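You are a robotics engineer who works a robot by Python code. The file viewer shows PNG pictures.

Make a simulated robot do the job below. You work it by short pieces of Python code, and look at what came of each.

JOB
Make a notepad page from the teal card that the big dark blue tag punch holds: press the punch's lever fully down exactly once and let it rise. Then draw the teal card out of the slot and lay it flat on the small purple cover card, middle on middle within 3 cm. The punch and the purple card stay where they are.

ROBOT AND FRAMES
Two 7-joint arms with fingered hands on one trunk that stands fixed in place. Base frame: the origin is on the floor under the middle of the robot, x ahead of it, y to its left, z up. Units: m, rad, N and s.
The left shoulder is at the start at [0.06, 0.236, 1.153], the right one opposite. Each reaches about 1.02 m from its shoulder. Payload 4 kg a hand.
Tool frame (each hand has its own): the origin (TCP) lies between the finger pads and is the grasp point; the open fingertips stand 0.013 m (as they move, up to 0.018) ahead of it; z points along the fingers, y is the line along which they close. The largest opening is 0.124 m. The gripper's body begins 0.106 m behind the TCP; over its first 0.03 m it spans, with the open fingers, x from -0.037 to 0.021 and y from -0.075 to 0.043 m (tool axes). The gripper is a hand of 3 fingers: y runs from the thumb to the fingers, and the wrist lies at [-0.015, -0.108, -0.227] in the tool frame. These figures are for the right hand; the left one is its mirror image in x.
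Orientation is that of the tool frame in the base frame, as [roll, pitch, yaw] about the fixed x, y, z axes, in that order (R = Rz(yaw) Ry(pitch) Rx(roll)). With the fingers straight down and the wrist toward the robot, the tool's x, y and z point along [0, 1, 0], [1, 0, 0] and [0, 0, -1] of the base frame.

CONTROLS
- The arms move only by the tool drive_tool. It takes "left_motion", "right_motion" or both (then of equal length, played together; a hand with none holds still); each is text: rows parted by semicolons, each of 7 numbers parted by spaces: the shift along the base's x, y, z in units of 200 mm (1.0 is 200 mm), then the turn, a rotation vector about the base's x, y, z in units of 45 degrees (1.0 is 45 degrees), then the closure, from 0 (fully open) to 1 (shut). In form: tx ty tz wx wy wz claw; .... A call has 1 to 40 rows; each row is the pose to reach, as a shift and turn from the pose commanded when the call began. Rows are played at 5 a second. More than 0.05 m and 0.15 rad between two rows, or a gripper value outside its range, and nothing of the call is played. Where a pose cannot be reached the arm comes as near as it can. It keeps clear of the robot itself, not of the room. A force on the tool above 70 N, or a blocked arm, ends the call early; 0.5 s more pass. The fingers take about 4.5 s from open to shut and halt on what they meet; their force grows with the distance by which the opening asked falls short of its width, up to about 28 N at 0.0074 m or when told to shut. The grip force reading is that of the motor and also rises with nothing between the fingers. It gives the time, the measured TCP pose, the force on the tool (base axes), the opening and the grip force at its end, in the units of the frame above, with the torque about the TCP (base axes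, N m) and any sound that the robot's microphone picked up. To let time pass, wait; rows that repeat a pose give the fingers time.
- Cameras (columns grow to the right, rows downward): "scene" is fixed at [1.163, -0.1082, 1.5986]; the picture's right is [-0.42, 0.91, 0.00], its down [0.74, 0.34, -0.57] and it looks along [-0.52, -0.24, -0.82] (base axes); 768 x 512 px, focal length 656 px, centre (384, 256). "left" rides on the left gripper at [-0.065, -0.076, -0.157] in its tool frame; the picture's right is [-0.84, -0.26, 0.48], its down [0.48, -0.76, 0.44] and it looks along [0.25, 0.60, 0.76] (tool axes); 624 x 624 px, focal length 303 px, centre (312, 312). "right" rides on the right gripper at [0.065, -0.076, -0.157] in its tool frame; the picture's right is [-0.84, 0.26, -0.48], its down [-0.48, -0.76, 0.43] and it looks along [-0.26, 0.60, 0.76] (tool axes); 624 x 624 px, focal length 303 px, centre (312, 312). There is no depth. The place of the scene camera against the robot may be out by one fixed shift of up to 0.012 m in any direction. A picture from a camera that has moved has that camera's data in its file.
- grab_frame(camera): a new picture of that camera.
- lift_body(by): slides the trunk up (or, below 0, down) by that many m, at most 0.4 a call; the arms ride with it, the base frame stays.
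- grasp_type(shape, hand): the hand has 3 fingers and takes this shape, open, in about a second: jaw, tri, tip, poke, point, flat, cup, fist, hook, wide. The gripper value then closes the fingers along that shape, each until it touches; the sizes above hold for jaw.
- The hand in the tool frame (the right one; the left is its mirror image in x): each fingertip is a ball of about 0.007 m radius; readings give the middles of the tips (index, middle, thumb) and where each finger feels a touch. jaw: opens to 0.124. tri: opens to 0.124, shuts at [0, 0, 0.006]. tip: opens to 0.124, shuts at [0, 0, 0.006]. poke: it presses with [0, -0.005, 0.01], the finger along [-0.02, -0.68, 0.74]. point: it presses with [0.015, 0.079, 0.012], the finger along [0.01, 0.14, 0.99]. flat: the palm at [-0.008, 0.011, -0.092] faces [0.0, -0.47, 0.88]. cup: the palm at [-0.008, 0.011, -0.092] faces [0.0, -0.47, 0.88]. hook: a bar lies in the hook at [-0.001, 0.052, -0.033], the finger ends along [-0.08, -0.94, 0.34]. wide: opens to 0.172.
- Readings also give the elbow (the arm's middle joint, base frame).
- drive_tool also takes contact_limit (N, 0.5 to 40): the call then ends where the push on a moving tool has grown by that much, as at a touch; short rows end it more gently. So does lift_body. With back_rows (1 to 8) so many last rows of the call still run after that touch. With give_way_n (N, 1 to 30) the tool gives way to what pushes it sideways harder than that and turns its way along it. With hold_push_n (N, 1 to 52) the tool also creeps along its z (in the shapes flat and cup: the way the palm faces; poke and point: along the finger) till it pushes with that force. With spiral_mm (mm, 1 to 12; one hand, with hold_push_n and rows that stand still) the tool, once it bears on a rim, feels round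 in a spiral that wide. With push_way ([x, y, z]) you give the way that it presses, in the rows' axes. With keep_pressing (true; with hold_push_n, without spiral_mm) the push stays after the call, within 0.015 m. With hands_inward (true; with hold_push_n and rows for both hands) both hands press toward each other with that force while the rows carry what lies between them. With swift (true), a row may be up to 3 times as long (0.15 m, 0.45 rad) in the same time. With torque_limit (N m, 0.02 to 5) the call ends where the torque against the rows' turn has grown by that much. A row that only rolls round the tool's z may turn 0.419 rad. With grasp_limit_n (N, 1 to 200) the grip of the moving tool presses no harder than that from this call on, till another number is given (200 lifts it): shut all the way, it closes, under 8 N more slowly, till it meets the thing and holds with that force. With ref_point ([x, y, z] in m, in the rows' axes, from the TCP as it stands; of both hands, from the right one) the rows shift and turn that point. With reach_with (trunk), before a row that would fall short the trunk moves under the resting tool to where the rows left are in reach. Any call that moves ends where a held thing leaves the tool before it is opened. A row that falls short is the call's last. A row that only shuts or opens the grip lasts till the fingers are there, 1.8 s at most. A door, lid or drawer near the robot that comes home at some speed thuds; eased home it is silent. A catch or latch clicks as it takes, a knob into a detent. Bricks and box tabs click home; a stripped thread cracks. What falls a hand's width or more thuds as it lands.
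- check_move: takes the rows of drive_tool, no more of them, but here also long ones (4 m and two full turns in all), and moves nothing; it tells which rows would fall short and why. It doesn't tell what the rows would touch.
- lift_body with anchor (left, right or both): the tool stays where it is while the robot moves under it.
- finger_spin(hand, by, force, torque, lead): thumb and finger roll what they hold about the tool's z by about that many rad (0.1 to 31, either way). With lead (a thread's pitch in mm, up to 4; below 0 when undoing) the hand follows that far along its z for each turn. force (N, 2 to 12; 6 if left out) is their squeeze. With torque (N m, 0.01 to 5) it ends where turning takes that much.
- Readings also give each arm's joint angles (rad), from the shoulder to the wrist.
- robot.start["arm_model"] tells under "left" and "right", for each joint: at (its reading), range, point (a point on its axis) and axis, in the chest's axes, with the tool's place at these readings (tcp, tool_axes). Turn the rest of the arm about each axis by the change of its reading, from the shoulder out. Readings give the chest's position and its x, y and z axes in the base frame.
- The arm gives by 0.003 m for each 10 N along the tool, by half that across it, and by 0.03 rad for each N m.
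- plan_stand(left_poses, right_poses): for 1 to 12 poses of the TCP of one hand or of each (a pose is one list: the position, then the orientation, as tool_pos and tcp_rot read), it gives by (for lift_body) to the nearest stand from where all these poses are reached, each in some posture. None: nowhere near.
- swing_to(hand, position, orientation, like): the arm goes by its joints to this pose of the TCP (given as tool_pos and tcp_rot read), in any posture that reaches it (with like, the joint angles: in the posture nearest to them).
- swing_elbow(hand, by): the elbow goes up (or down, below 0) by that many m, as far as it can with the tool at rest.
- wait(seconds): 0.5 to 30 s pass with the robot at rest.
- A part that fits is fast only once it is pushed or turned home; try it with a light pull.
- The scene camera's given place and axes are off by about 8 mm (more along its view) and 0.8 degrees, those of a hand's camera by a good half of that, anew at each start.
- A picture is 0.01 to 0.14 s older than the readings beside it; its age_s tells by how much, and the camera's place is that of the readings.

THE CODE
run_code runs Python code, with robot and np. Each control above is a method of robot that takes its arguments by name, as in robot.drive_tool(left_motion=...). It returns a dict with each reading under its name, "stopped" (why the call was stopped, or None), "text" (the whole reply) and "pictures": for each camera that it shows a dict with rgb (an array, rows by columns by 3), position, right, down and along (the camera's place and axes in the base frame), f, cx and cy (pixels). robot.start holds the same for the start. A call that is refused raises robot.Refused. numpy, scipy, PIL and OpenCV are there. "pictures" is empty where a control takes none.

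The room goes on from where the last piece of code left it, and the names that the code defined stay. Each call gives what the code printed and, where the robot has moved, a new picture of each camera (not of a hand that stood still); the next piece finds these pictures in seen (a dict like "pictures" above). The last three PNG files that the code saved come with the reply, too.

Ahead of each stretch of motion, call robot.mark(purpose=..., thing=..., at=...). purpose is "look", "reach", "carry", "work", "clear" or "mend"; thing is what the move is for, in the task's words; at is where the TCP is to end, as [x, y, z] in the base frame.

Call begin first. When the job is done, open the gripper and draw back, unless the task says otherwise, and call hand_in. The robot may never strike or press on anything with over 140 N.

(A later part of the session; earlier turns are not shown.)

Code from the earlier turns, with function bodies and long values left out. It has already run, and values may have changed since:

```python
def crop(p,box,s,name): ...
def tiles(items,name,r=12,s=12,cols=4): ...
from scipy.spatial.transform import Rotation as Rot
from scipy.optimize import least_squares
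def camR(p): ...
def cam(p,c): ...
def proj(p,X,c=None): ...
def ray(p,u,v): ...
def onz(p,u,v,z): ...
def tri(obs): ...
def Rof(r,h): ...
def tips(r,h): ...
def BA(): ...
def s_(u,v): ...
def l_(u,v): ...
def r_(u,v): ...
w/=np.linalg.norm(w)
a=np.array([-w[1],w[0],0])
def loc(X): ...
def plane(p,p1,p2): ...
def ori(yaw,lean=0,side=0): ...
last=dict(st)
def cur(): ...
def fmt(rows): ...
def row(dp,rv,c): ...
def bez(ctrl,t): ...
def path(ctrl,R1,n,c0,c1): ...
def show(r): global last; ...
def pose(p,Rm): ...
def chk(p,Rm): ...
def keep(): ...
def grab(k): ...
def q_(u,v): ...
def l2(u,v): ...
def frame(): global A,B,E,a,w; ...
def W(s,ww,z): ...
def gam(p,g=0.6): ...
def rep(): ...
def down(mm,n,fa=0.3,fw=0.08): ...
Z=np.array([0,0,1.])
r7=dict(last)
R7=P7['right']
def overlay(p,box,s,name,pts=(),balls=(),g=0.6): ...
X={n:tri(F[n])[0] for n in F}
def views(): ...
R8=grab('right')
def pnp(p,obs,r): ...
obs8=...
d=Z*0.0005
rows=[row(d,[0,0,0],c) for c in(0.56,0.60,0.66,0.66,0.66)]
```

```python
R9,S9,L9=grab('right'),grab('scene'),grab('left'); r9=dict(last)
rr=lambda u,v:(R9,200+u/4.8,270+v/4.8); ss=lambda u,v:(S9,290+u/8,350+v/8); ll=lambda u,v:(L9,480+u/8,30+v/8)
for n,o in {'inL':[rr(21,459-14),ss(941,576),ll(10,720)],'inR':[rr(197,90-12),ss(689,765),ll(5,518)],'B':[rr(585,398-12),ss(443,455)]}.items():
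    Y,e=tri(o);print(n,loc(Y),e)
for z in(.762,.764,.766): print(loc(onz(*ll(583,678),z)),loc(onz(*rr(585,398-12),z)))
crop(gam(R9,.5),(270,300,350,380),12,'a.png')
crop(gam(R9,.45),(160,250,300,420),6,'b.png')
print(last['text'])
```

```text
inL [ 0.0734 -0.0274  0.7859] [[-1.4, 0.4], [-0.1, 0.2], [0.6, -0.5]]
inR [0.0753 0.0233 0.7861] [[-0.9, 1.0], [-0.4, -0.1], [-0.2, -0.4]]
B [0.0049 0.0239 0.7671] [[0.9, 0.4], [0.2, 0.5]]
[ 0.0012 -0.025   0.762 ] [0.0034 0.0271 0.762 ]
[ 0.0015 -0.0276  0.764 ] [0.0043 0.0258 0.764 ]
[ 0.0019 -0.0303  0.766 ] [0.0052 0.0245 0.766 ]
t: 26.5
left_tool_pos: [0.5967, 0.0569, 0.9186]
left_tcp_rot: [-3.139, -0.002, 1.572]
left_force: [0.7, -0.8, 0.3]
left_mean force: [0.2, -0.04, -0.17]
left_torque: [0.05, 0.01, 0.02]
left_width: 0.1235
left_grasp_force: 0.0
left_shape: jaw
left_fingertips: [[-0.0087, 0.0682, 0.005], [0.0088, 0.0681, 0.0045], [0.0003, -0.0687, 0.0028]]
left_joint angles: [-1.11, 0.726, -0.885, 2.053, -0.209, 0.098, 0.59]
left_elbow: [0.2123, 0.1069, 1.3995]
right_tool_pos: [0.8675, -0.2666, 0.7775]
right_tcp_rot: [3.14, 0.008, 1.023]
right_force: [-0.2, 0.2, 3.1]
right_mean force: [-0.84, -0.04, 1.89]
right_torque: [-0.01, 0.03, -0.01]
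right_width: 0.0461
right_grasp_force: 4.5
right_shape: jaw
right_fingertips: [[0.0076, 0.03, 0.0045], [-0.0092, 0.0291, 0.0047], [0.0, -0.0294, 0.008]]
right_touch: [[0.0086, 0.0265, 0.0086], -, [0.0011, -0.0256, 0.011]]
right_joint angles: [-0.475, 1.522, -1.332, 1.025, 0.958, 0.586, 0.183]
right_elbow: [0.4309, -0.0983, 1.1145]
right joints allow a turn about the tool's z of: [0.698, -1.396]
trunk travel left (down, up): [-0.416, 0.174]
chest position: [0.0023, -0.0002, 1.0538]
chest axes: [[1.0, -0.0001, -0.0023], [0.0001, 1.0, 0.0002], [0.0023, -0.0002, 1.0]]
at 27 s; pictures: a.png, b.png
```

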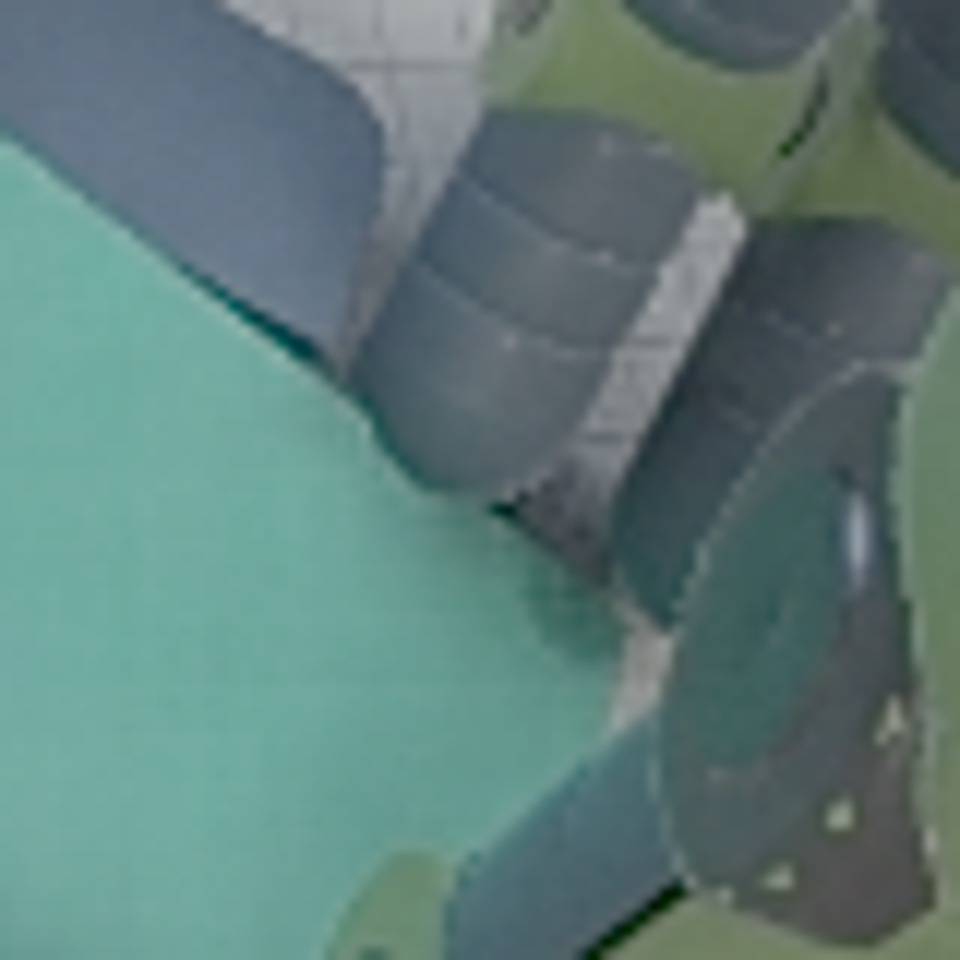

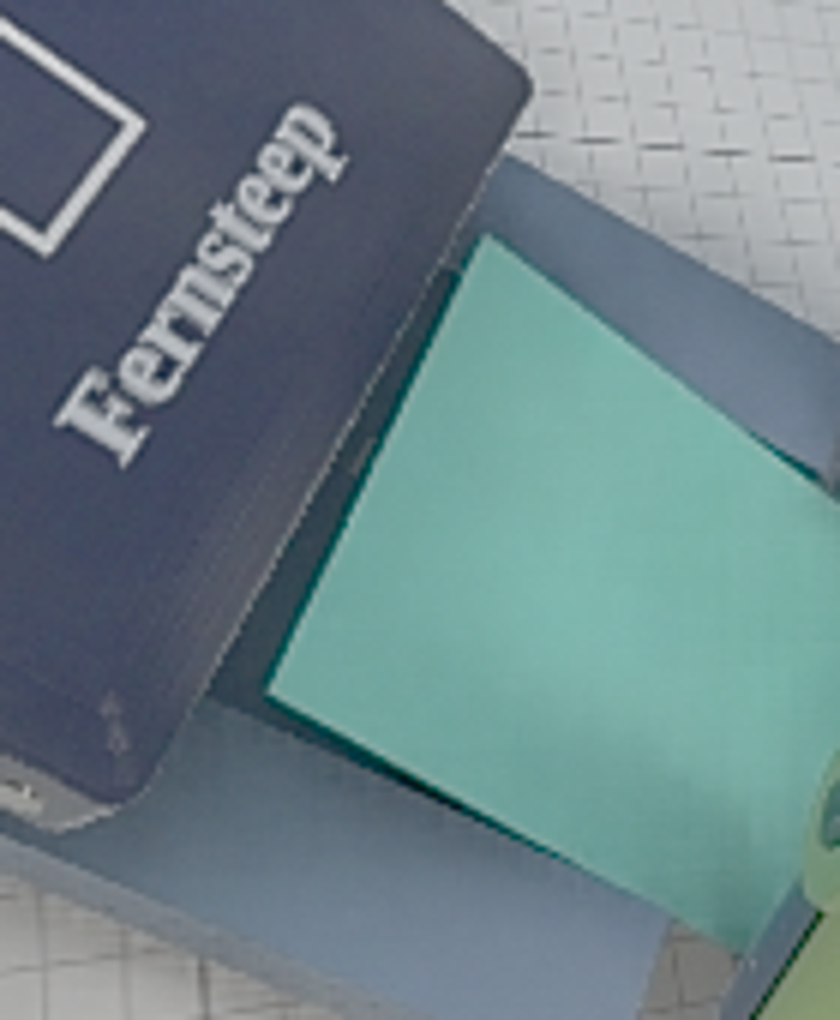

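```python
def intool(p,u,v,r,x):
    o,d=ray(p,u,v);Rm=Rof(r,'right');o=(o-r['right_tool_pos'])@Rm;d=d@Rm; return o+d*(x-o[0])/d[0]
for x in(.007,.009,.011):
    print('x',x,'thumb IP',intool(*rr(480,548),r9,x),'MCP',intool(*rr(632,385),r9,x+.003),'idx DIP',intool(*rr(553,137),r9,x+.009))
Y,e=tri([rr(480,548),ss(697,366),ll(396,510)]);print((Y-r9['right_tool_pos'])@Rof(r9,'right'),e)
print('open',intool(R7,150+565/4.2,270+802/4.2,r7,.009),intool(R7,150+750/4.2,270+590/4.2,r7,.012))
crop(gam(R9,.55),(250,200,480,460),4,'a.png')
crop(gam(L9,.7),(440,0,624,150),5.5,'b.png')
crop(gam(S9,.8),(640,150,768,340),5,'c.png')
```

```text
x 0.007 thumb IP [ 0.007  -0.0095 -0.0008] MCP [ 0.01   -0.0023 -0.0379] idx DIP [ 0.016   0.0508 -0.0044]
x 0.009 thumb IP [ 0.009  -0.0119 -0.0061] MCP [ 0.012  -0.0051 -0.0421] idx DIP [ 0.018   0.0456 -0.0104]
x 0.011 thumb IP [ 0.011  -0.0143 -0.0113] MCP [ 0.014  -0.0079 -0.0463] idx DIP [ 0.02    0.0404 -0.0165]
[ 0.0121 -0.0137 -0.0129] [[-0.1, -2.7], [0.8, -0.1], [1.1, 0.1]]
open [ 0.009  -0.0552 -0.0126] [ 0.012  -0.0391 -0.0504]
at 27 s; pictures: a.png, b.png, c.png
```

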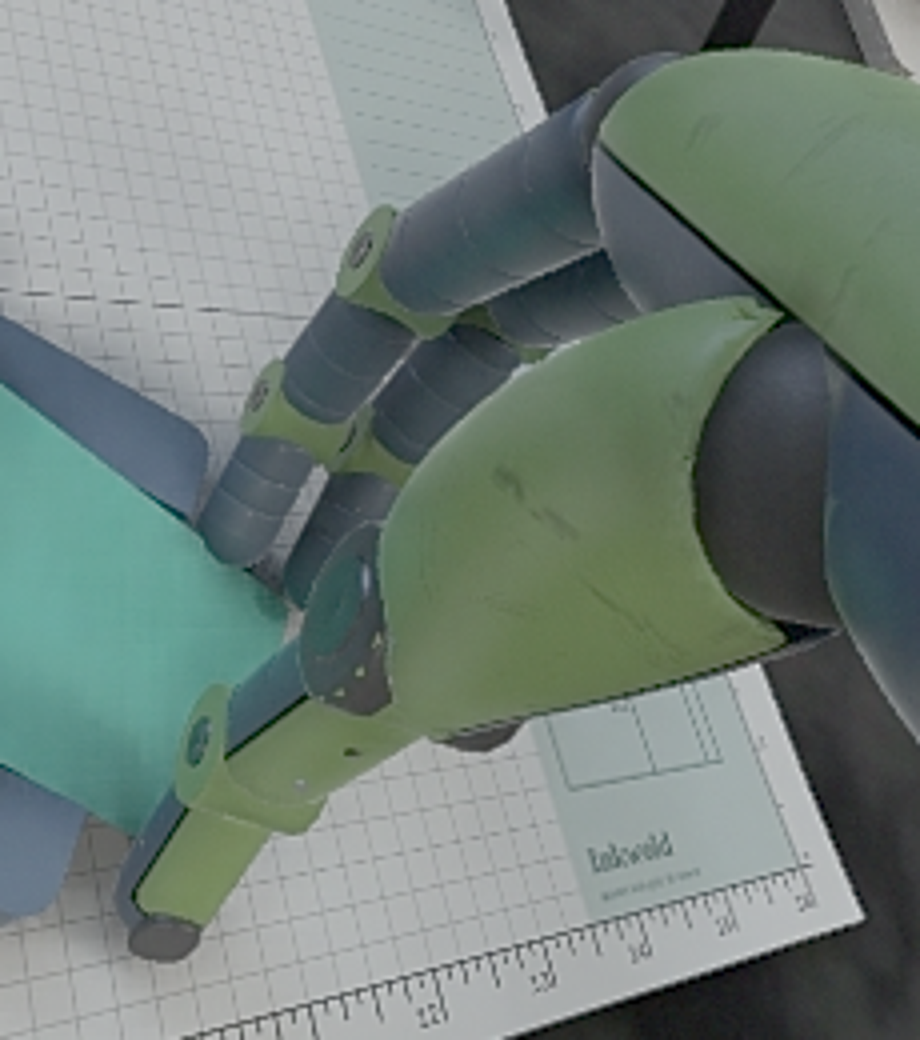

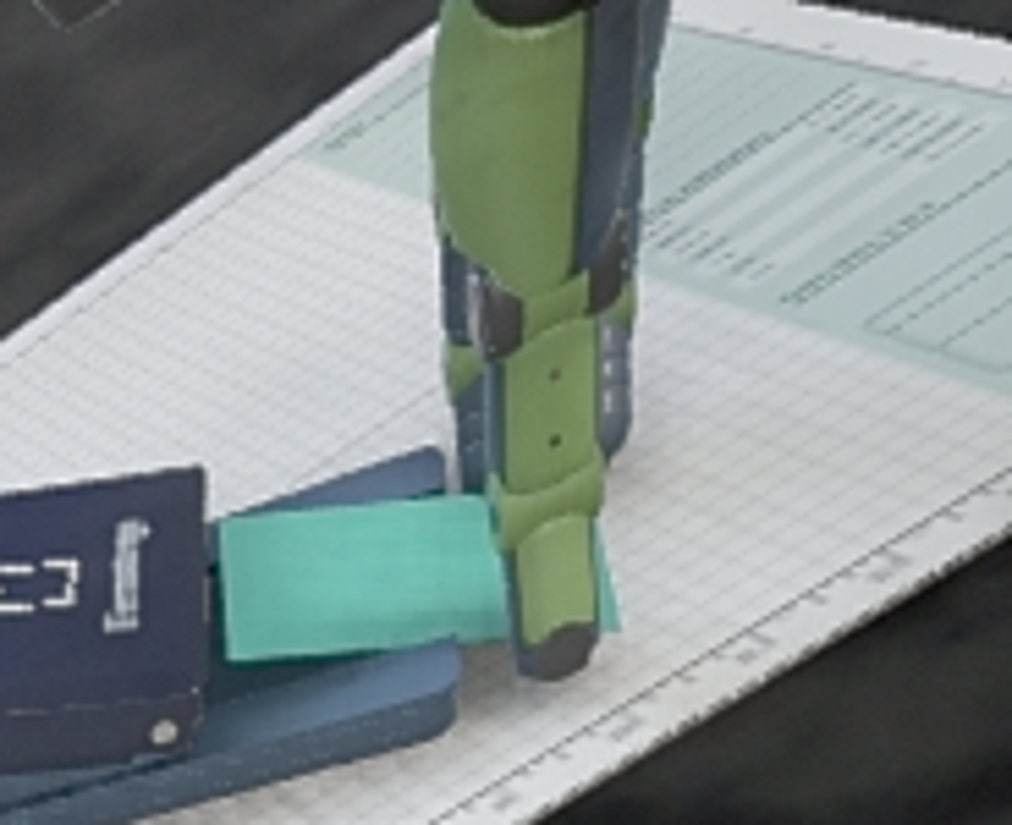

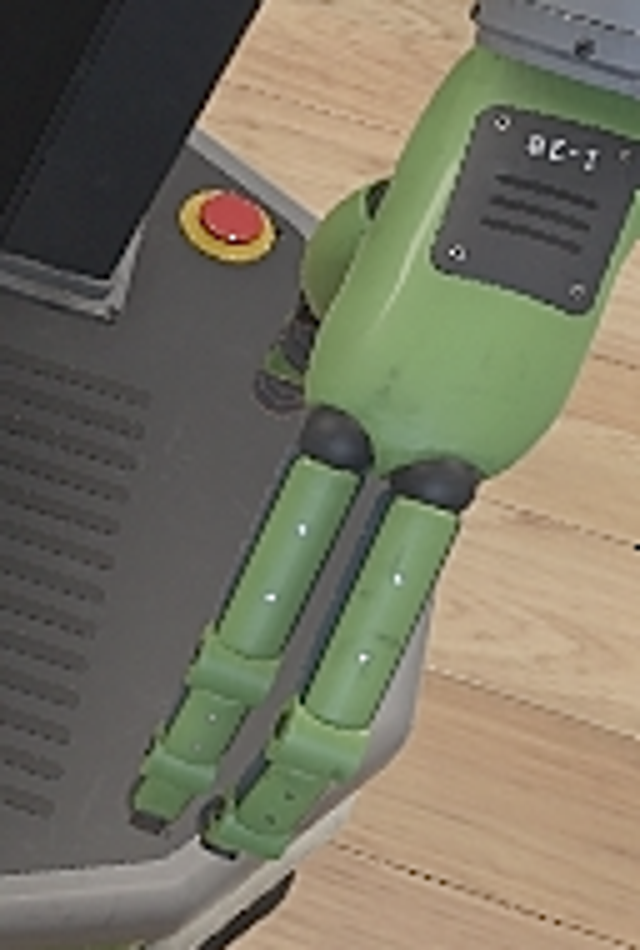

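```python
robot.mark(purpose='work',thing="the teal card",at=[float(x) for x in cur()[0]+Z*.005])
rows=[row(Z*z,[0,0,0],0.66) for z in(.001,.002,.0035,.005)]
show(robot.drive_tool(right_motion=fmt(rows)))
print([loc(t) for t in tips(last,'right')]); views()
```

```text
t: 28.1
right_tool_pos: [0.8682, -0.2681, 0.7815]
right_tcp_rot: [3.14, 0.008, 1.023]
right_force: [0.4, -1.0, 0.6]
right_torque: [-0.01, -0.02, 0.0]
right_width: 0.0424
right_grasp_force: 0.1
right_shape: jaw
right_fingertips: [[0.0085, 0.0278, 0.0054], [-0.0088, 0.0274, 0.0038], [0.0, -0.0289, 0.0068]]
right_joint angles: [-0.478, 1.515, -1.333, 1.026, 0.955, 0.592, 0.183]
right_elbow: [0.4314, -0.0991, 1.1156]
right joints allow a turn about the tool's z of: [0.698, -1.396]
chest position: [0.0026, -0.0002, 1.0538]
stopped in row 4 (right hand): the held thing left the tool; the commanded pose is now the measured one
[array([0.0189, 0.0275, 0.7761]), array([0.0016, 0.0271, 0.7778]), array([ 0.0103, -0.0292,  0.7747])]
at 28 s; pictures: scene, right, a.png, b.png, c.png
```

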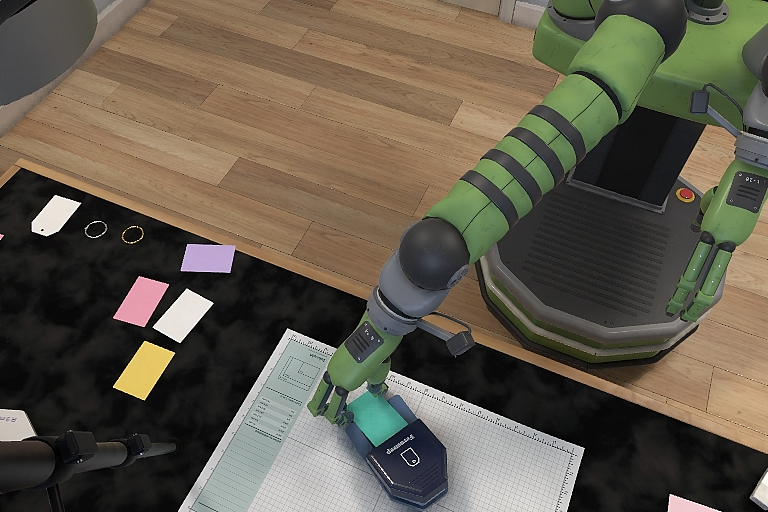

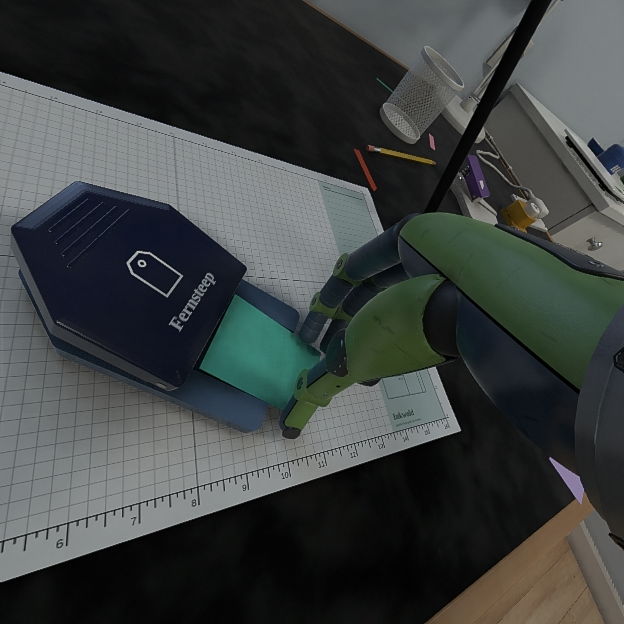

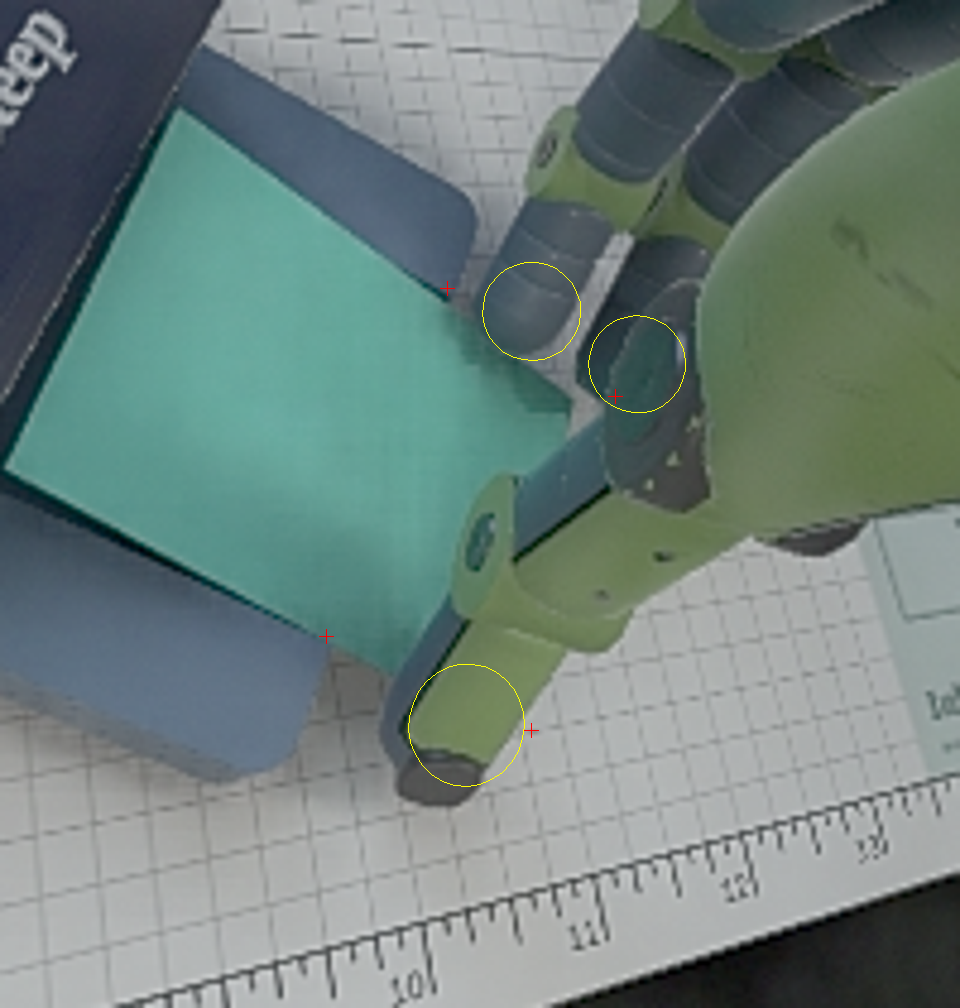

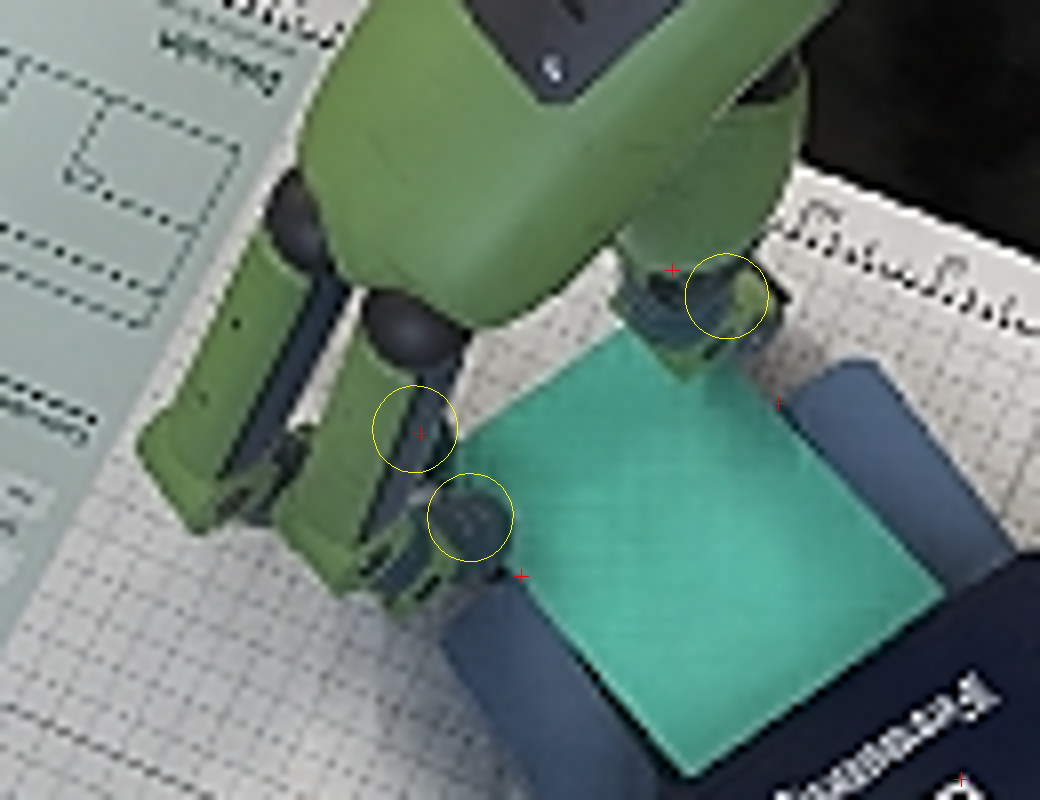

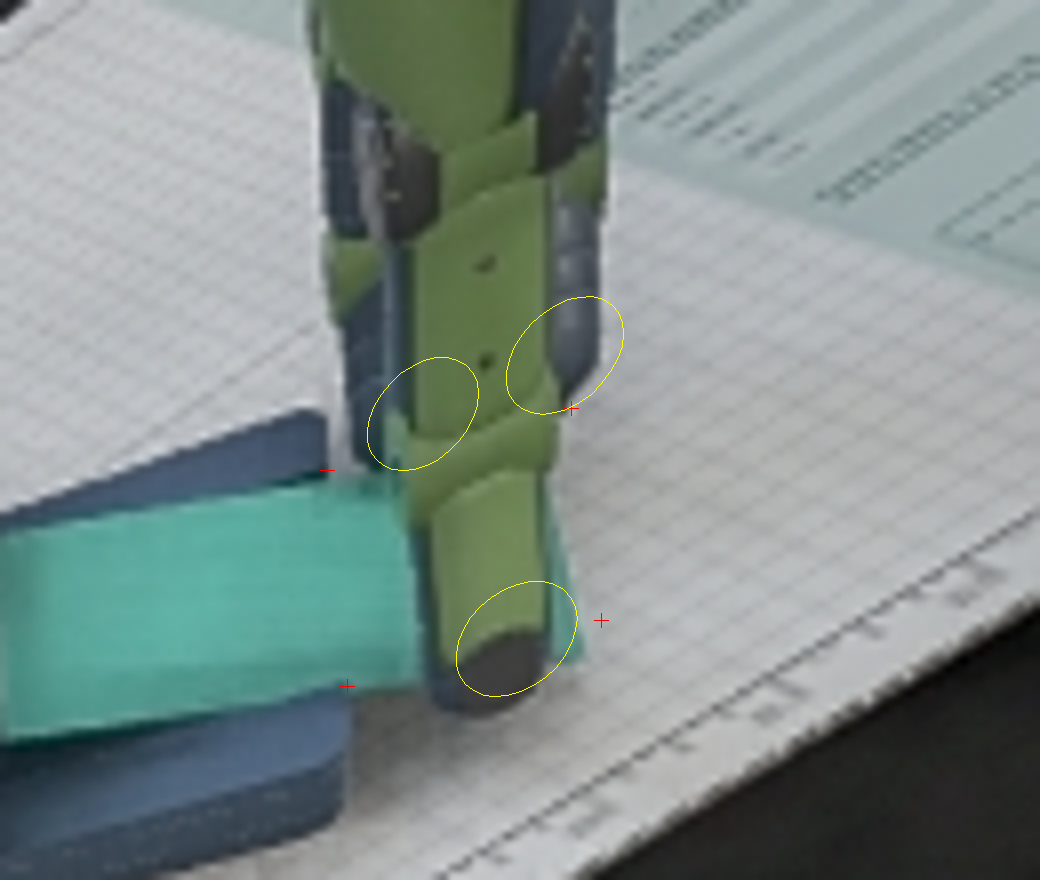

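```python
robot.mark(purpose='mend',thing="the teal card",at=[float(x) for x in cur()[0]+Z*.018])
rows=[row(Z*z,[0,0,0],0.66) for z in(.0015,.0035,.006,.010,.015,.018)]
show(robot.drive_tool(right_motion=fmt(rows)))
show(robot.grasp_type(shape='tip',hand='right'))
print([loc(t) for t in tips(last,'right')]); views()
```

```text
t: 29.9
right_tool_pos: [0.8696, -0.2661, 0.7999]
right_tcp_rot: [3.14, 0.008, 1.023]
right_force: [0.1, 0.3, 0.2]
right_torque: [0.01, 0.01, -0.02]
right_width: 0.043
right_grasp_force: 0.0
right_shape: jaw
right_fingertips: [[0.0085, 0.0278, 0.0054], [-0.0088, 0.0274, 0.0038], [0.0006, -0.0302, 0.0068]]
right_joint angles: [-0.489, 1.492, -1.339, 1.028, 0.939, 0.611, 0.185]
right_elbow: [0.4292, -0.0991, 1.1281]
right joints allow a turn about the tool's z of: [0.698, -1.396]
chest position: [0.0025, -0.0002, 1.0538]
t: 30.9
right_tool_pos: [0.8696, -0.266, 0.7999]
right_tcp_rot: [3.14, 0.008, 1.023]
right_force: [0.7, -0.3, -0.7]
right_torque: [0.01, -0.02, 0.03]
right_width: 0.1191
right_grasp_force: 0.2
right_shape: tip
right_fingertips: [[-0.0001, 0.0683, 0.0056], [-0.0087, -0.0077, -0.055], [-0.0003, -0.068, 0.002]]
right_joint angles: [-0.489, 1.492, -1.339, 1.03, 0.939, 0.611, 0.185]
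right_elbow: [0.4292, -0.0991, 1.1281]
chest position: [0.0025, -0.0002, 1.0538]
[array([0.0128, 0.0681, 0.7944]), array([ 0.0047, -0.008 ,  0.855 ]), array([ 0.0126, -0.0682,  0.7978])]
at 31 s; pictures: scene, right, a.png, b.png, c.png
```

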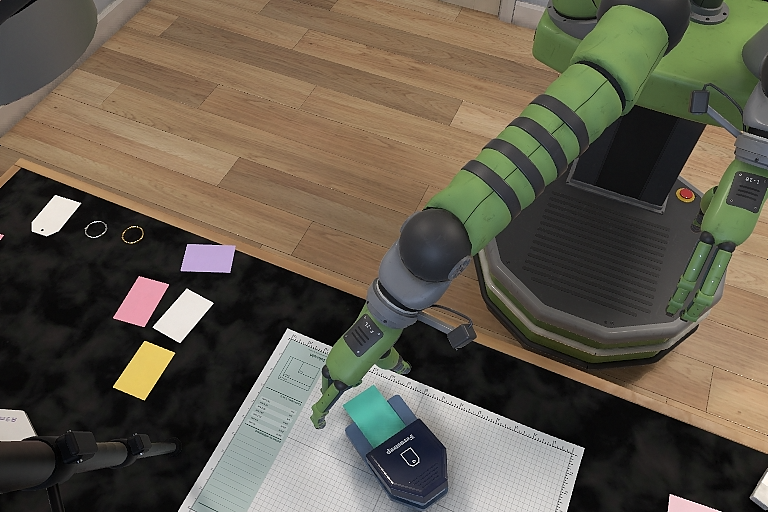

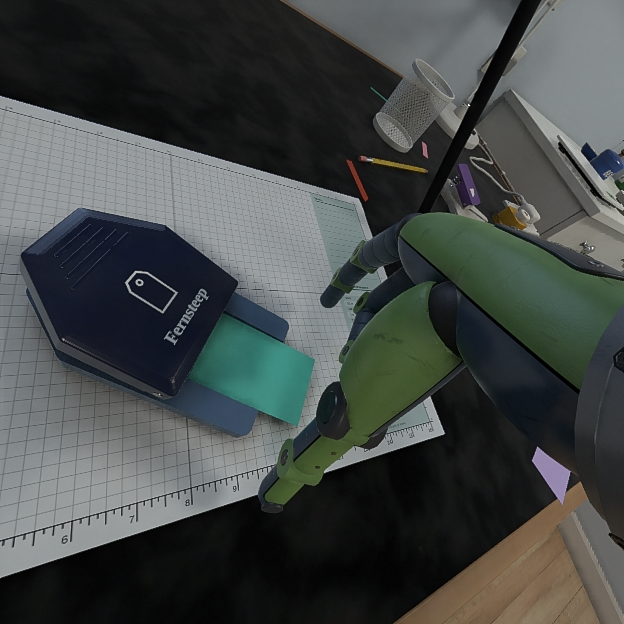

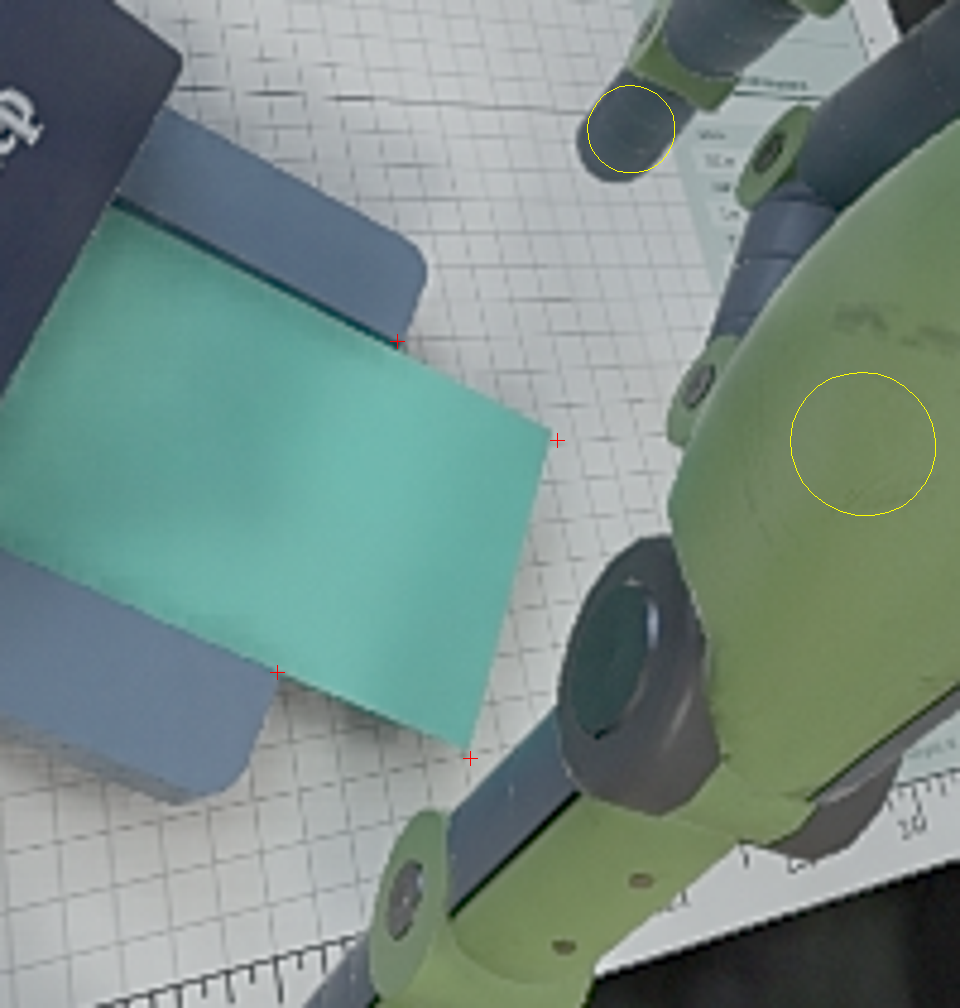

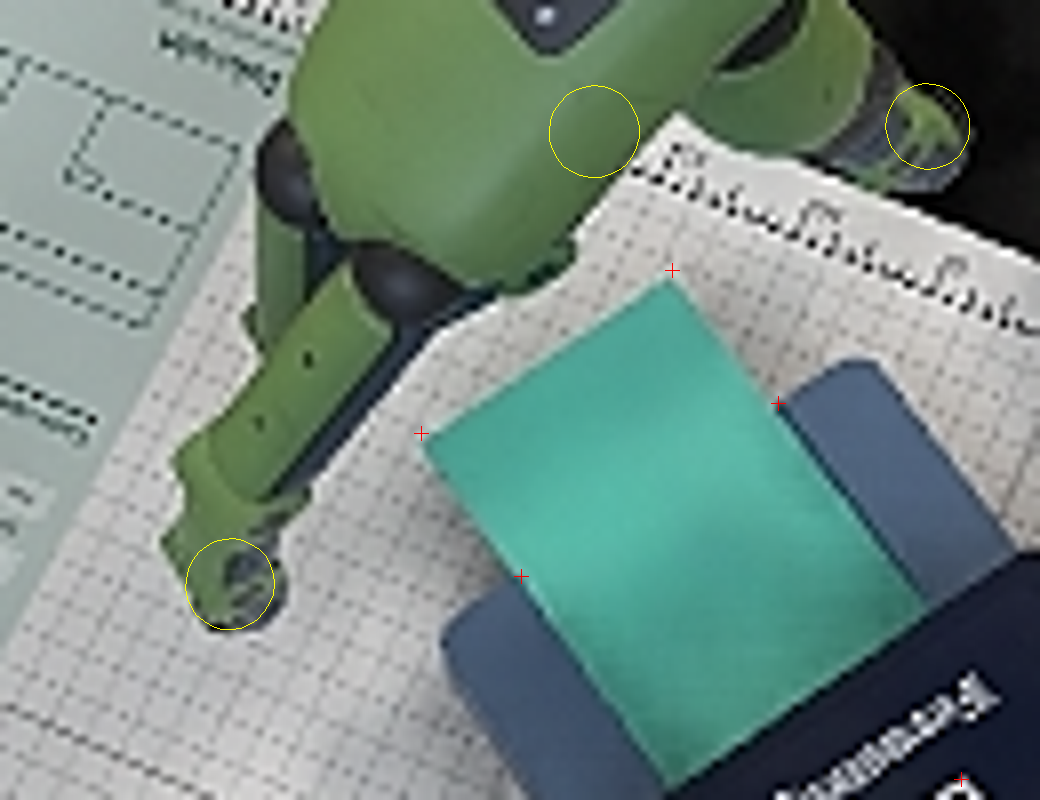

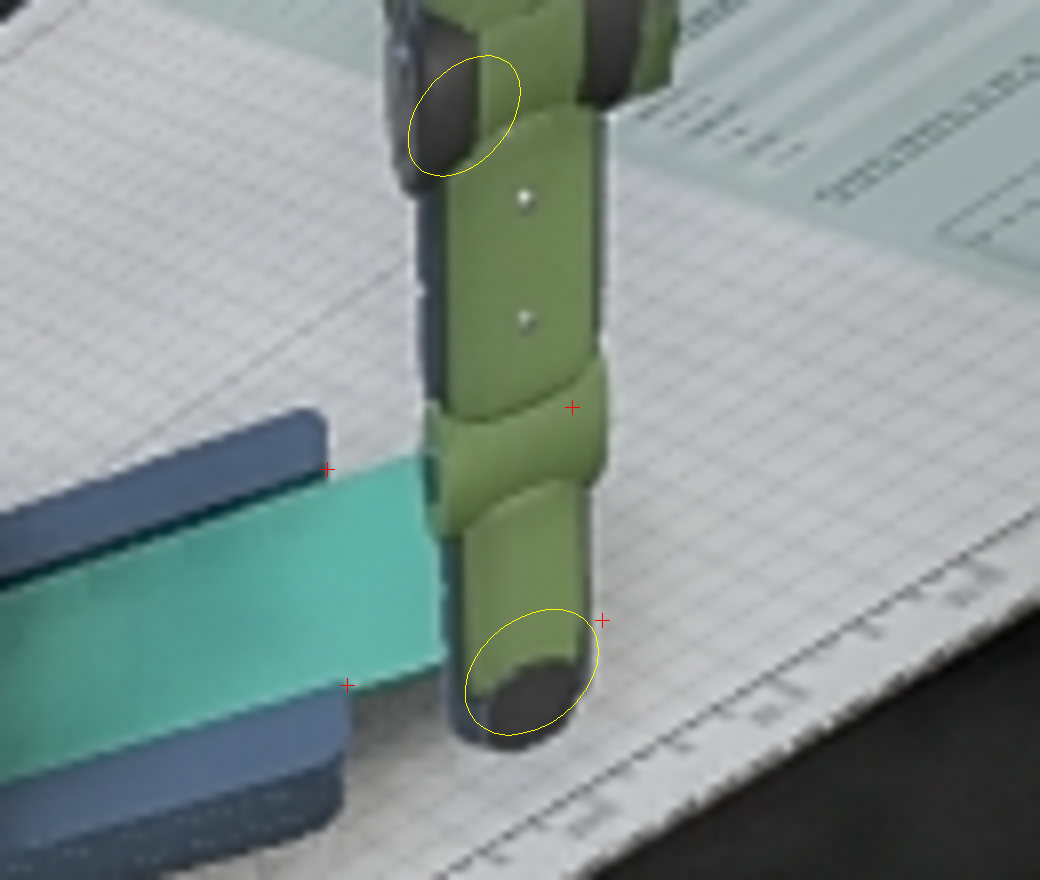

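```python
P10=keep(); r10=dict(last)
rows=[row((-Z*0.004+a*0.004)*k/10,[0,0,0],0.053*k) for k in range(1,11)]
show(robot.drive_tool(right_motion=fmt(rows)))
print([loc(t) for t in tips(last,'right')]); views()
```

```text
t: 35.5
right_tool_pos: [0.8706, -0.2628, 0.796]
right_tcp_rot: [3.14, 0.008, 1.023]
right_force: [0.6, 0.2, -0.1]
right_torque: [0.01, 0.0, -0.02]
right_width: 0.0589
right_grasp_force: 0.2
right_shape: tip
right_fingertips: [[0.0003, 0.0358, 0.0045], [-0.0087, -0.0073, -0.0582], [0.0, -0.0383, 0.0074]]
right_joint angles: [-0.485, 1.501, -1.34, 1.016, 0.935, 0.614, 0.199]
right_elbow: [0.4285, -0.101, 1.1223]
right joints allow a turn about the tool's z of: [0.698, -1.396]
chest position: [0.0026, -0.0002, 1.0538]
[array([0.0164, 0.0347, 0.7916]), array([ 0.0079, -0.0085,  0.8543]), array([ 0.0161, -0.0393,  0.7885])]
at 35 s; pictures: scene, right, a.png, b.png, c.png
```

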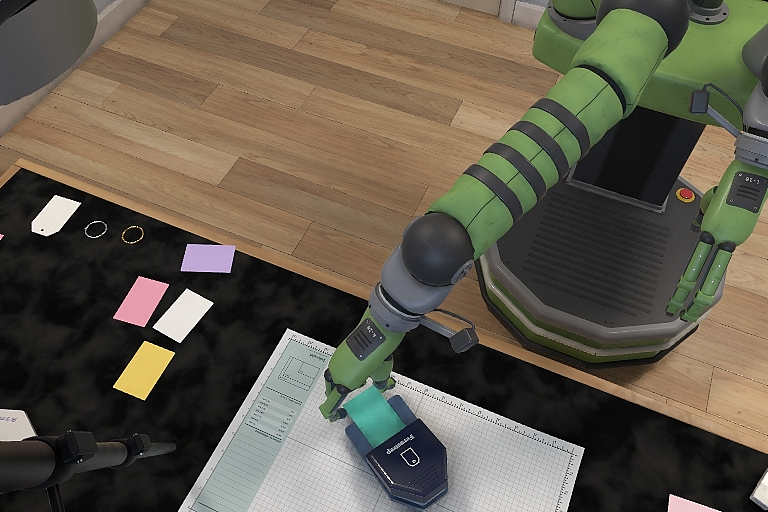

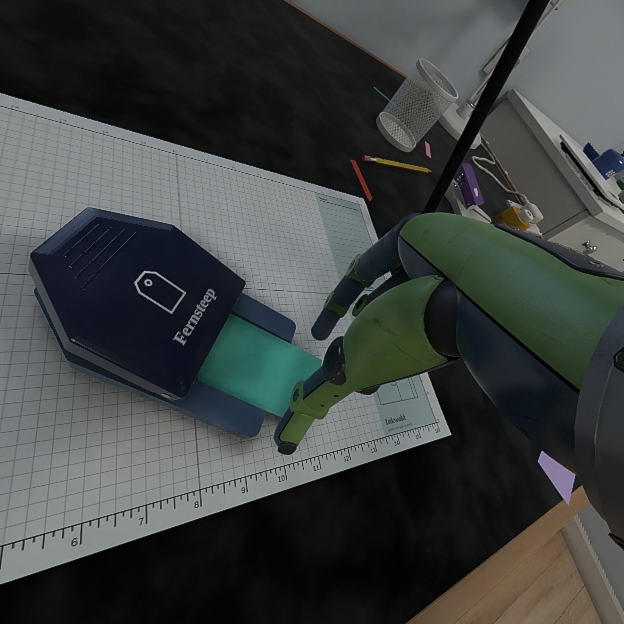

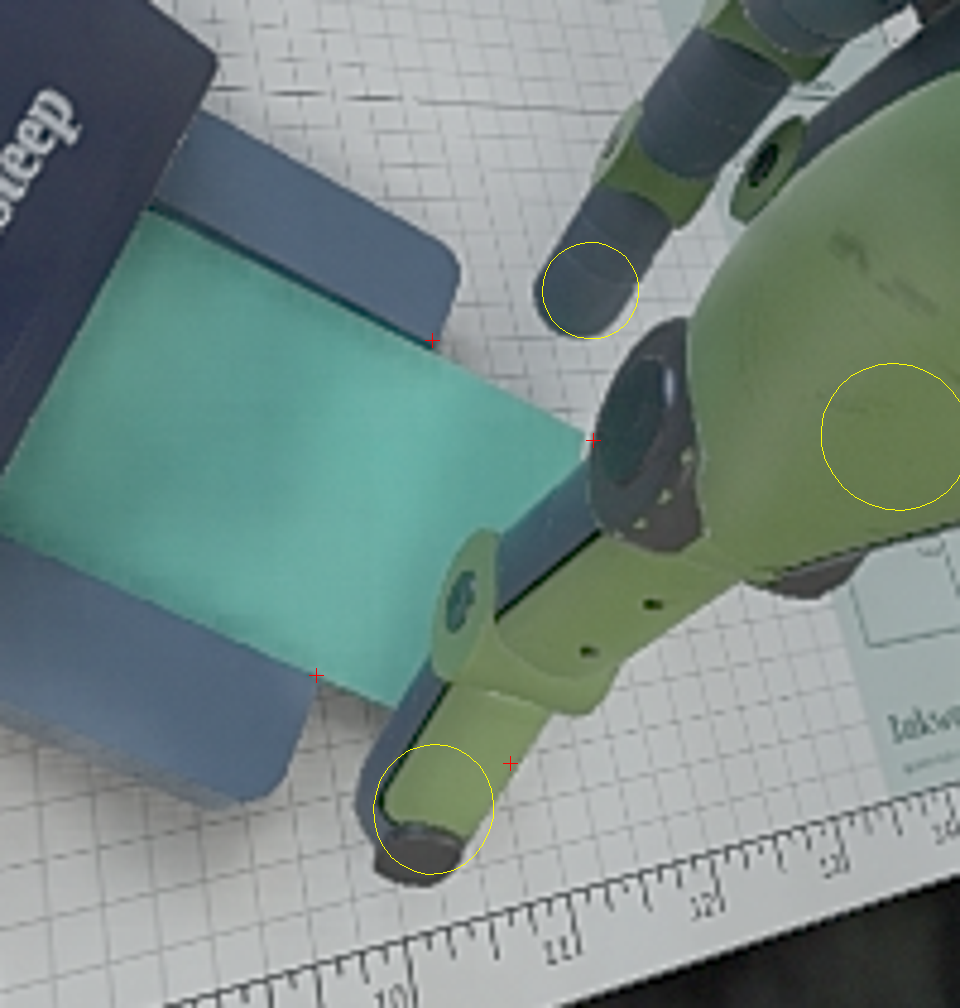

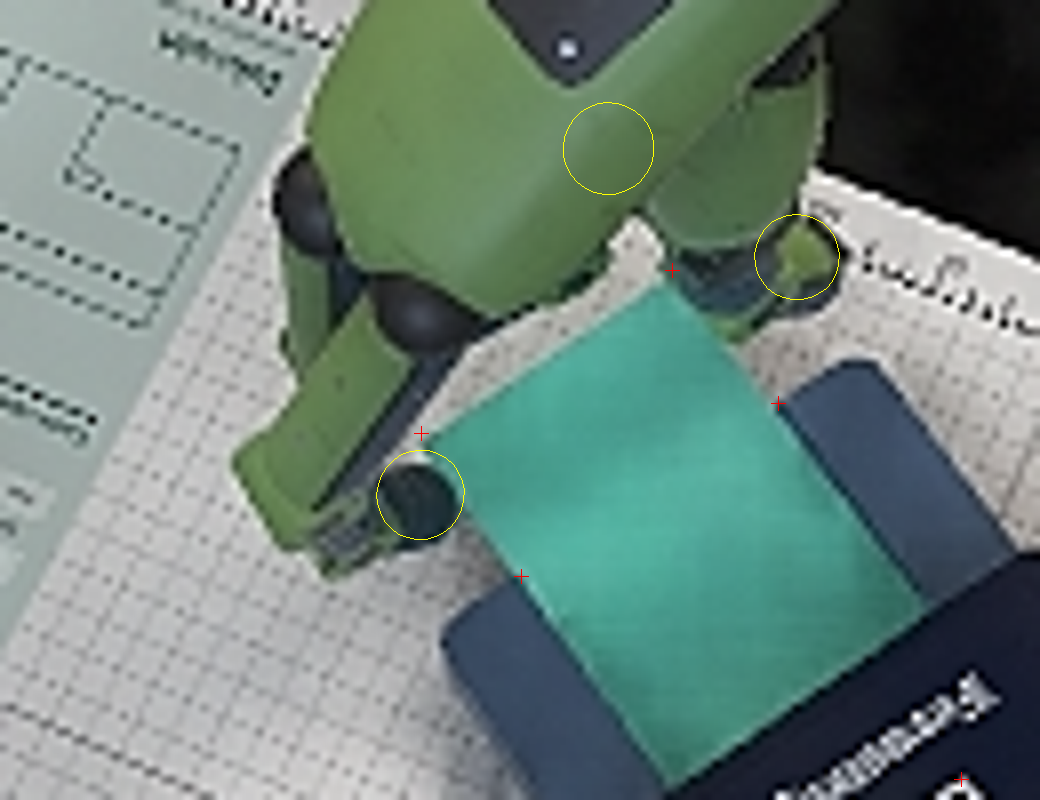

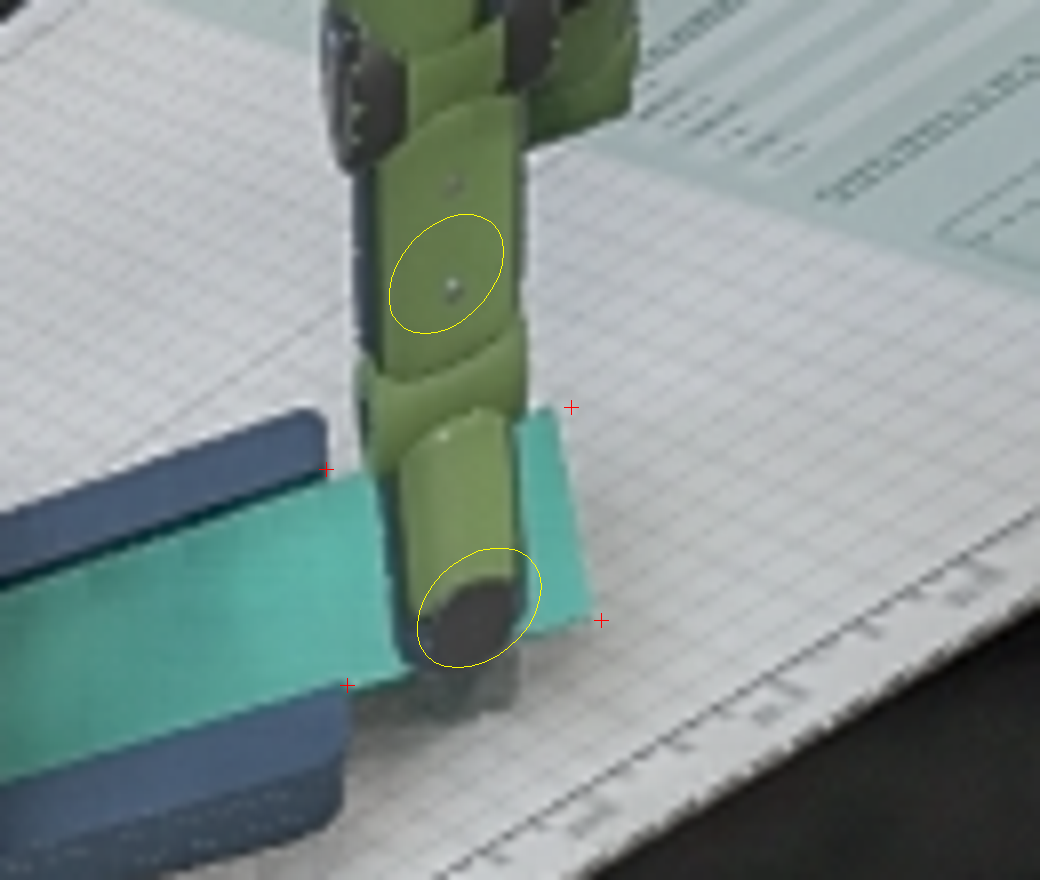

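```python
Rf=ori(-29,-5)
idxT=np.array([0.008,0.037,0.005])
tgt=W(0.0205,0.036,0.7712)-Rf@idxT
print(tgt,chk(tgt,Rf))
robot.mark(purpose='mend',thing="the teal card",at=[float(x) for x in tgt])
show(robot.grasp_type(shape='jaw',hand='right'))
p0,Ra=cur(); p0=(p0+np.array(r10['right_tool_pos'])-Z*.004+a*.004)/2
rv=Rot.from_matrix(Rf@Ra.T).as_rotvec(); rows=[]
up=tgt+Z*0.008
for k in range(1,13):
    u=k/12;t=u*u*(3-2*u); rows.append(row((up-p0)*t,rv*t,0.52*u))
show(robot.drive_tool(right_motion=fmt(rows)))
print([loc(t) for t in tips(last,'right')]); views()
```

```text
[ 0.8688 -0.2678  0.7794] every row is in reach
right fingertips at the last pose, as now bent (base frame): [[0.9, -0.285, 0.771], [0.863, -0.275, 0.838], [0.835, -0.249, 0.776]]
t: 36.4
right_tool_pos: [0.8706, -0.2629, 0.7959]
right_tcp_rot: [3.14, 0.008, 1.023]
right_force: [-0.7, -0.3, 0.2]
right_torque: [0.0, -0.02, 0.01]
right_width: 0.1135
right_grasp_force: 0.2
right_shape: jaw
right_fingertips: [[0.008, 0.0682, 0.005], [-0.0096, 0.0573, 0.0046], [-0.0002, -0.0675, 0.0033]]
right_joint angles: [-0.485, 1.501, -1.34, 1.016, 0.935, 0.613, 0.199]
right_elbow: [0.4285, -0.101, 1.1223]
chest position: [0.0026, -0.0002, 1.0538]
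t: 39.5
right_tool_pos: [0.8676, -0.2676, 0.7868]
right_tcp_rot: [-3.055, 0.005, 1.062]
right_force: [-0.4, 0.0, 0.6]
right_torque: [-0.02, 0.0, 0.01]
right_width: 0.06
right_grasp_force: 0.1
right_shape: jaw
right_fingertips: [[0.0075, 0.0363, 0.0051], [-0.0086, 0.0373, 0.0051], [0.0003, -0.0378, 0.0067]]
right_joint angles: [-0.417, 1.482, -1.3, 0.932, 0.922, 0.702, 0.155]
right_elbow: [0.4388, -0.1283, 1.118]
right joints allow a turn about the tool's z of: [0.524, -1.222]
chest position: [0.0026, -0.0003, 1.0538]
[array([0.0194, 0.0343, 0.7785]), array([0.0033, 0.0359, 0.7785]), array([ 0.0093, -0.0393,  0.7834])]
at 40 s; pictures: scene, right, a.png, b.png, c.png
```

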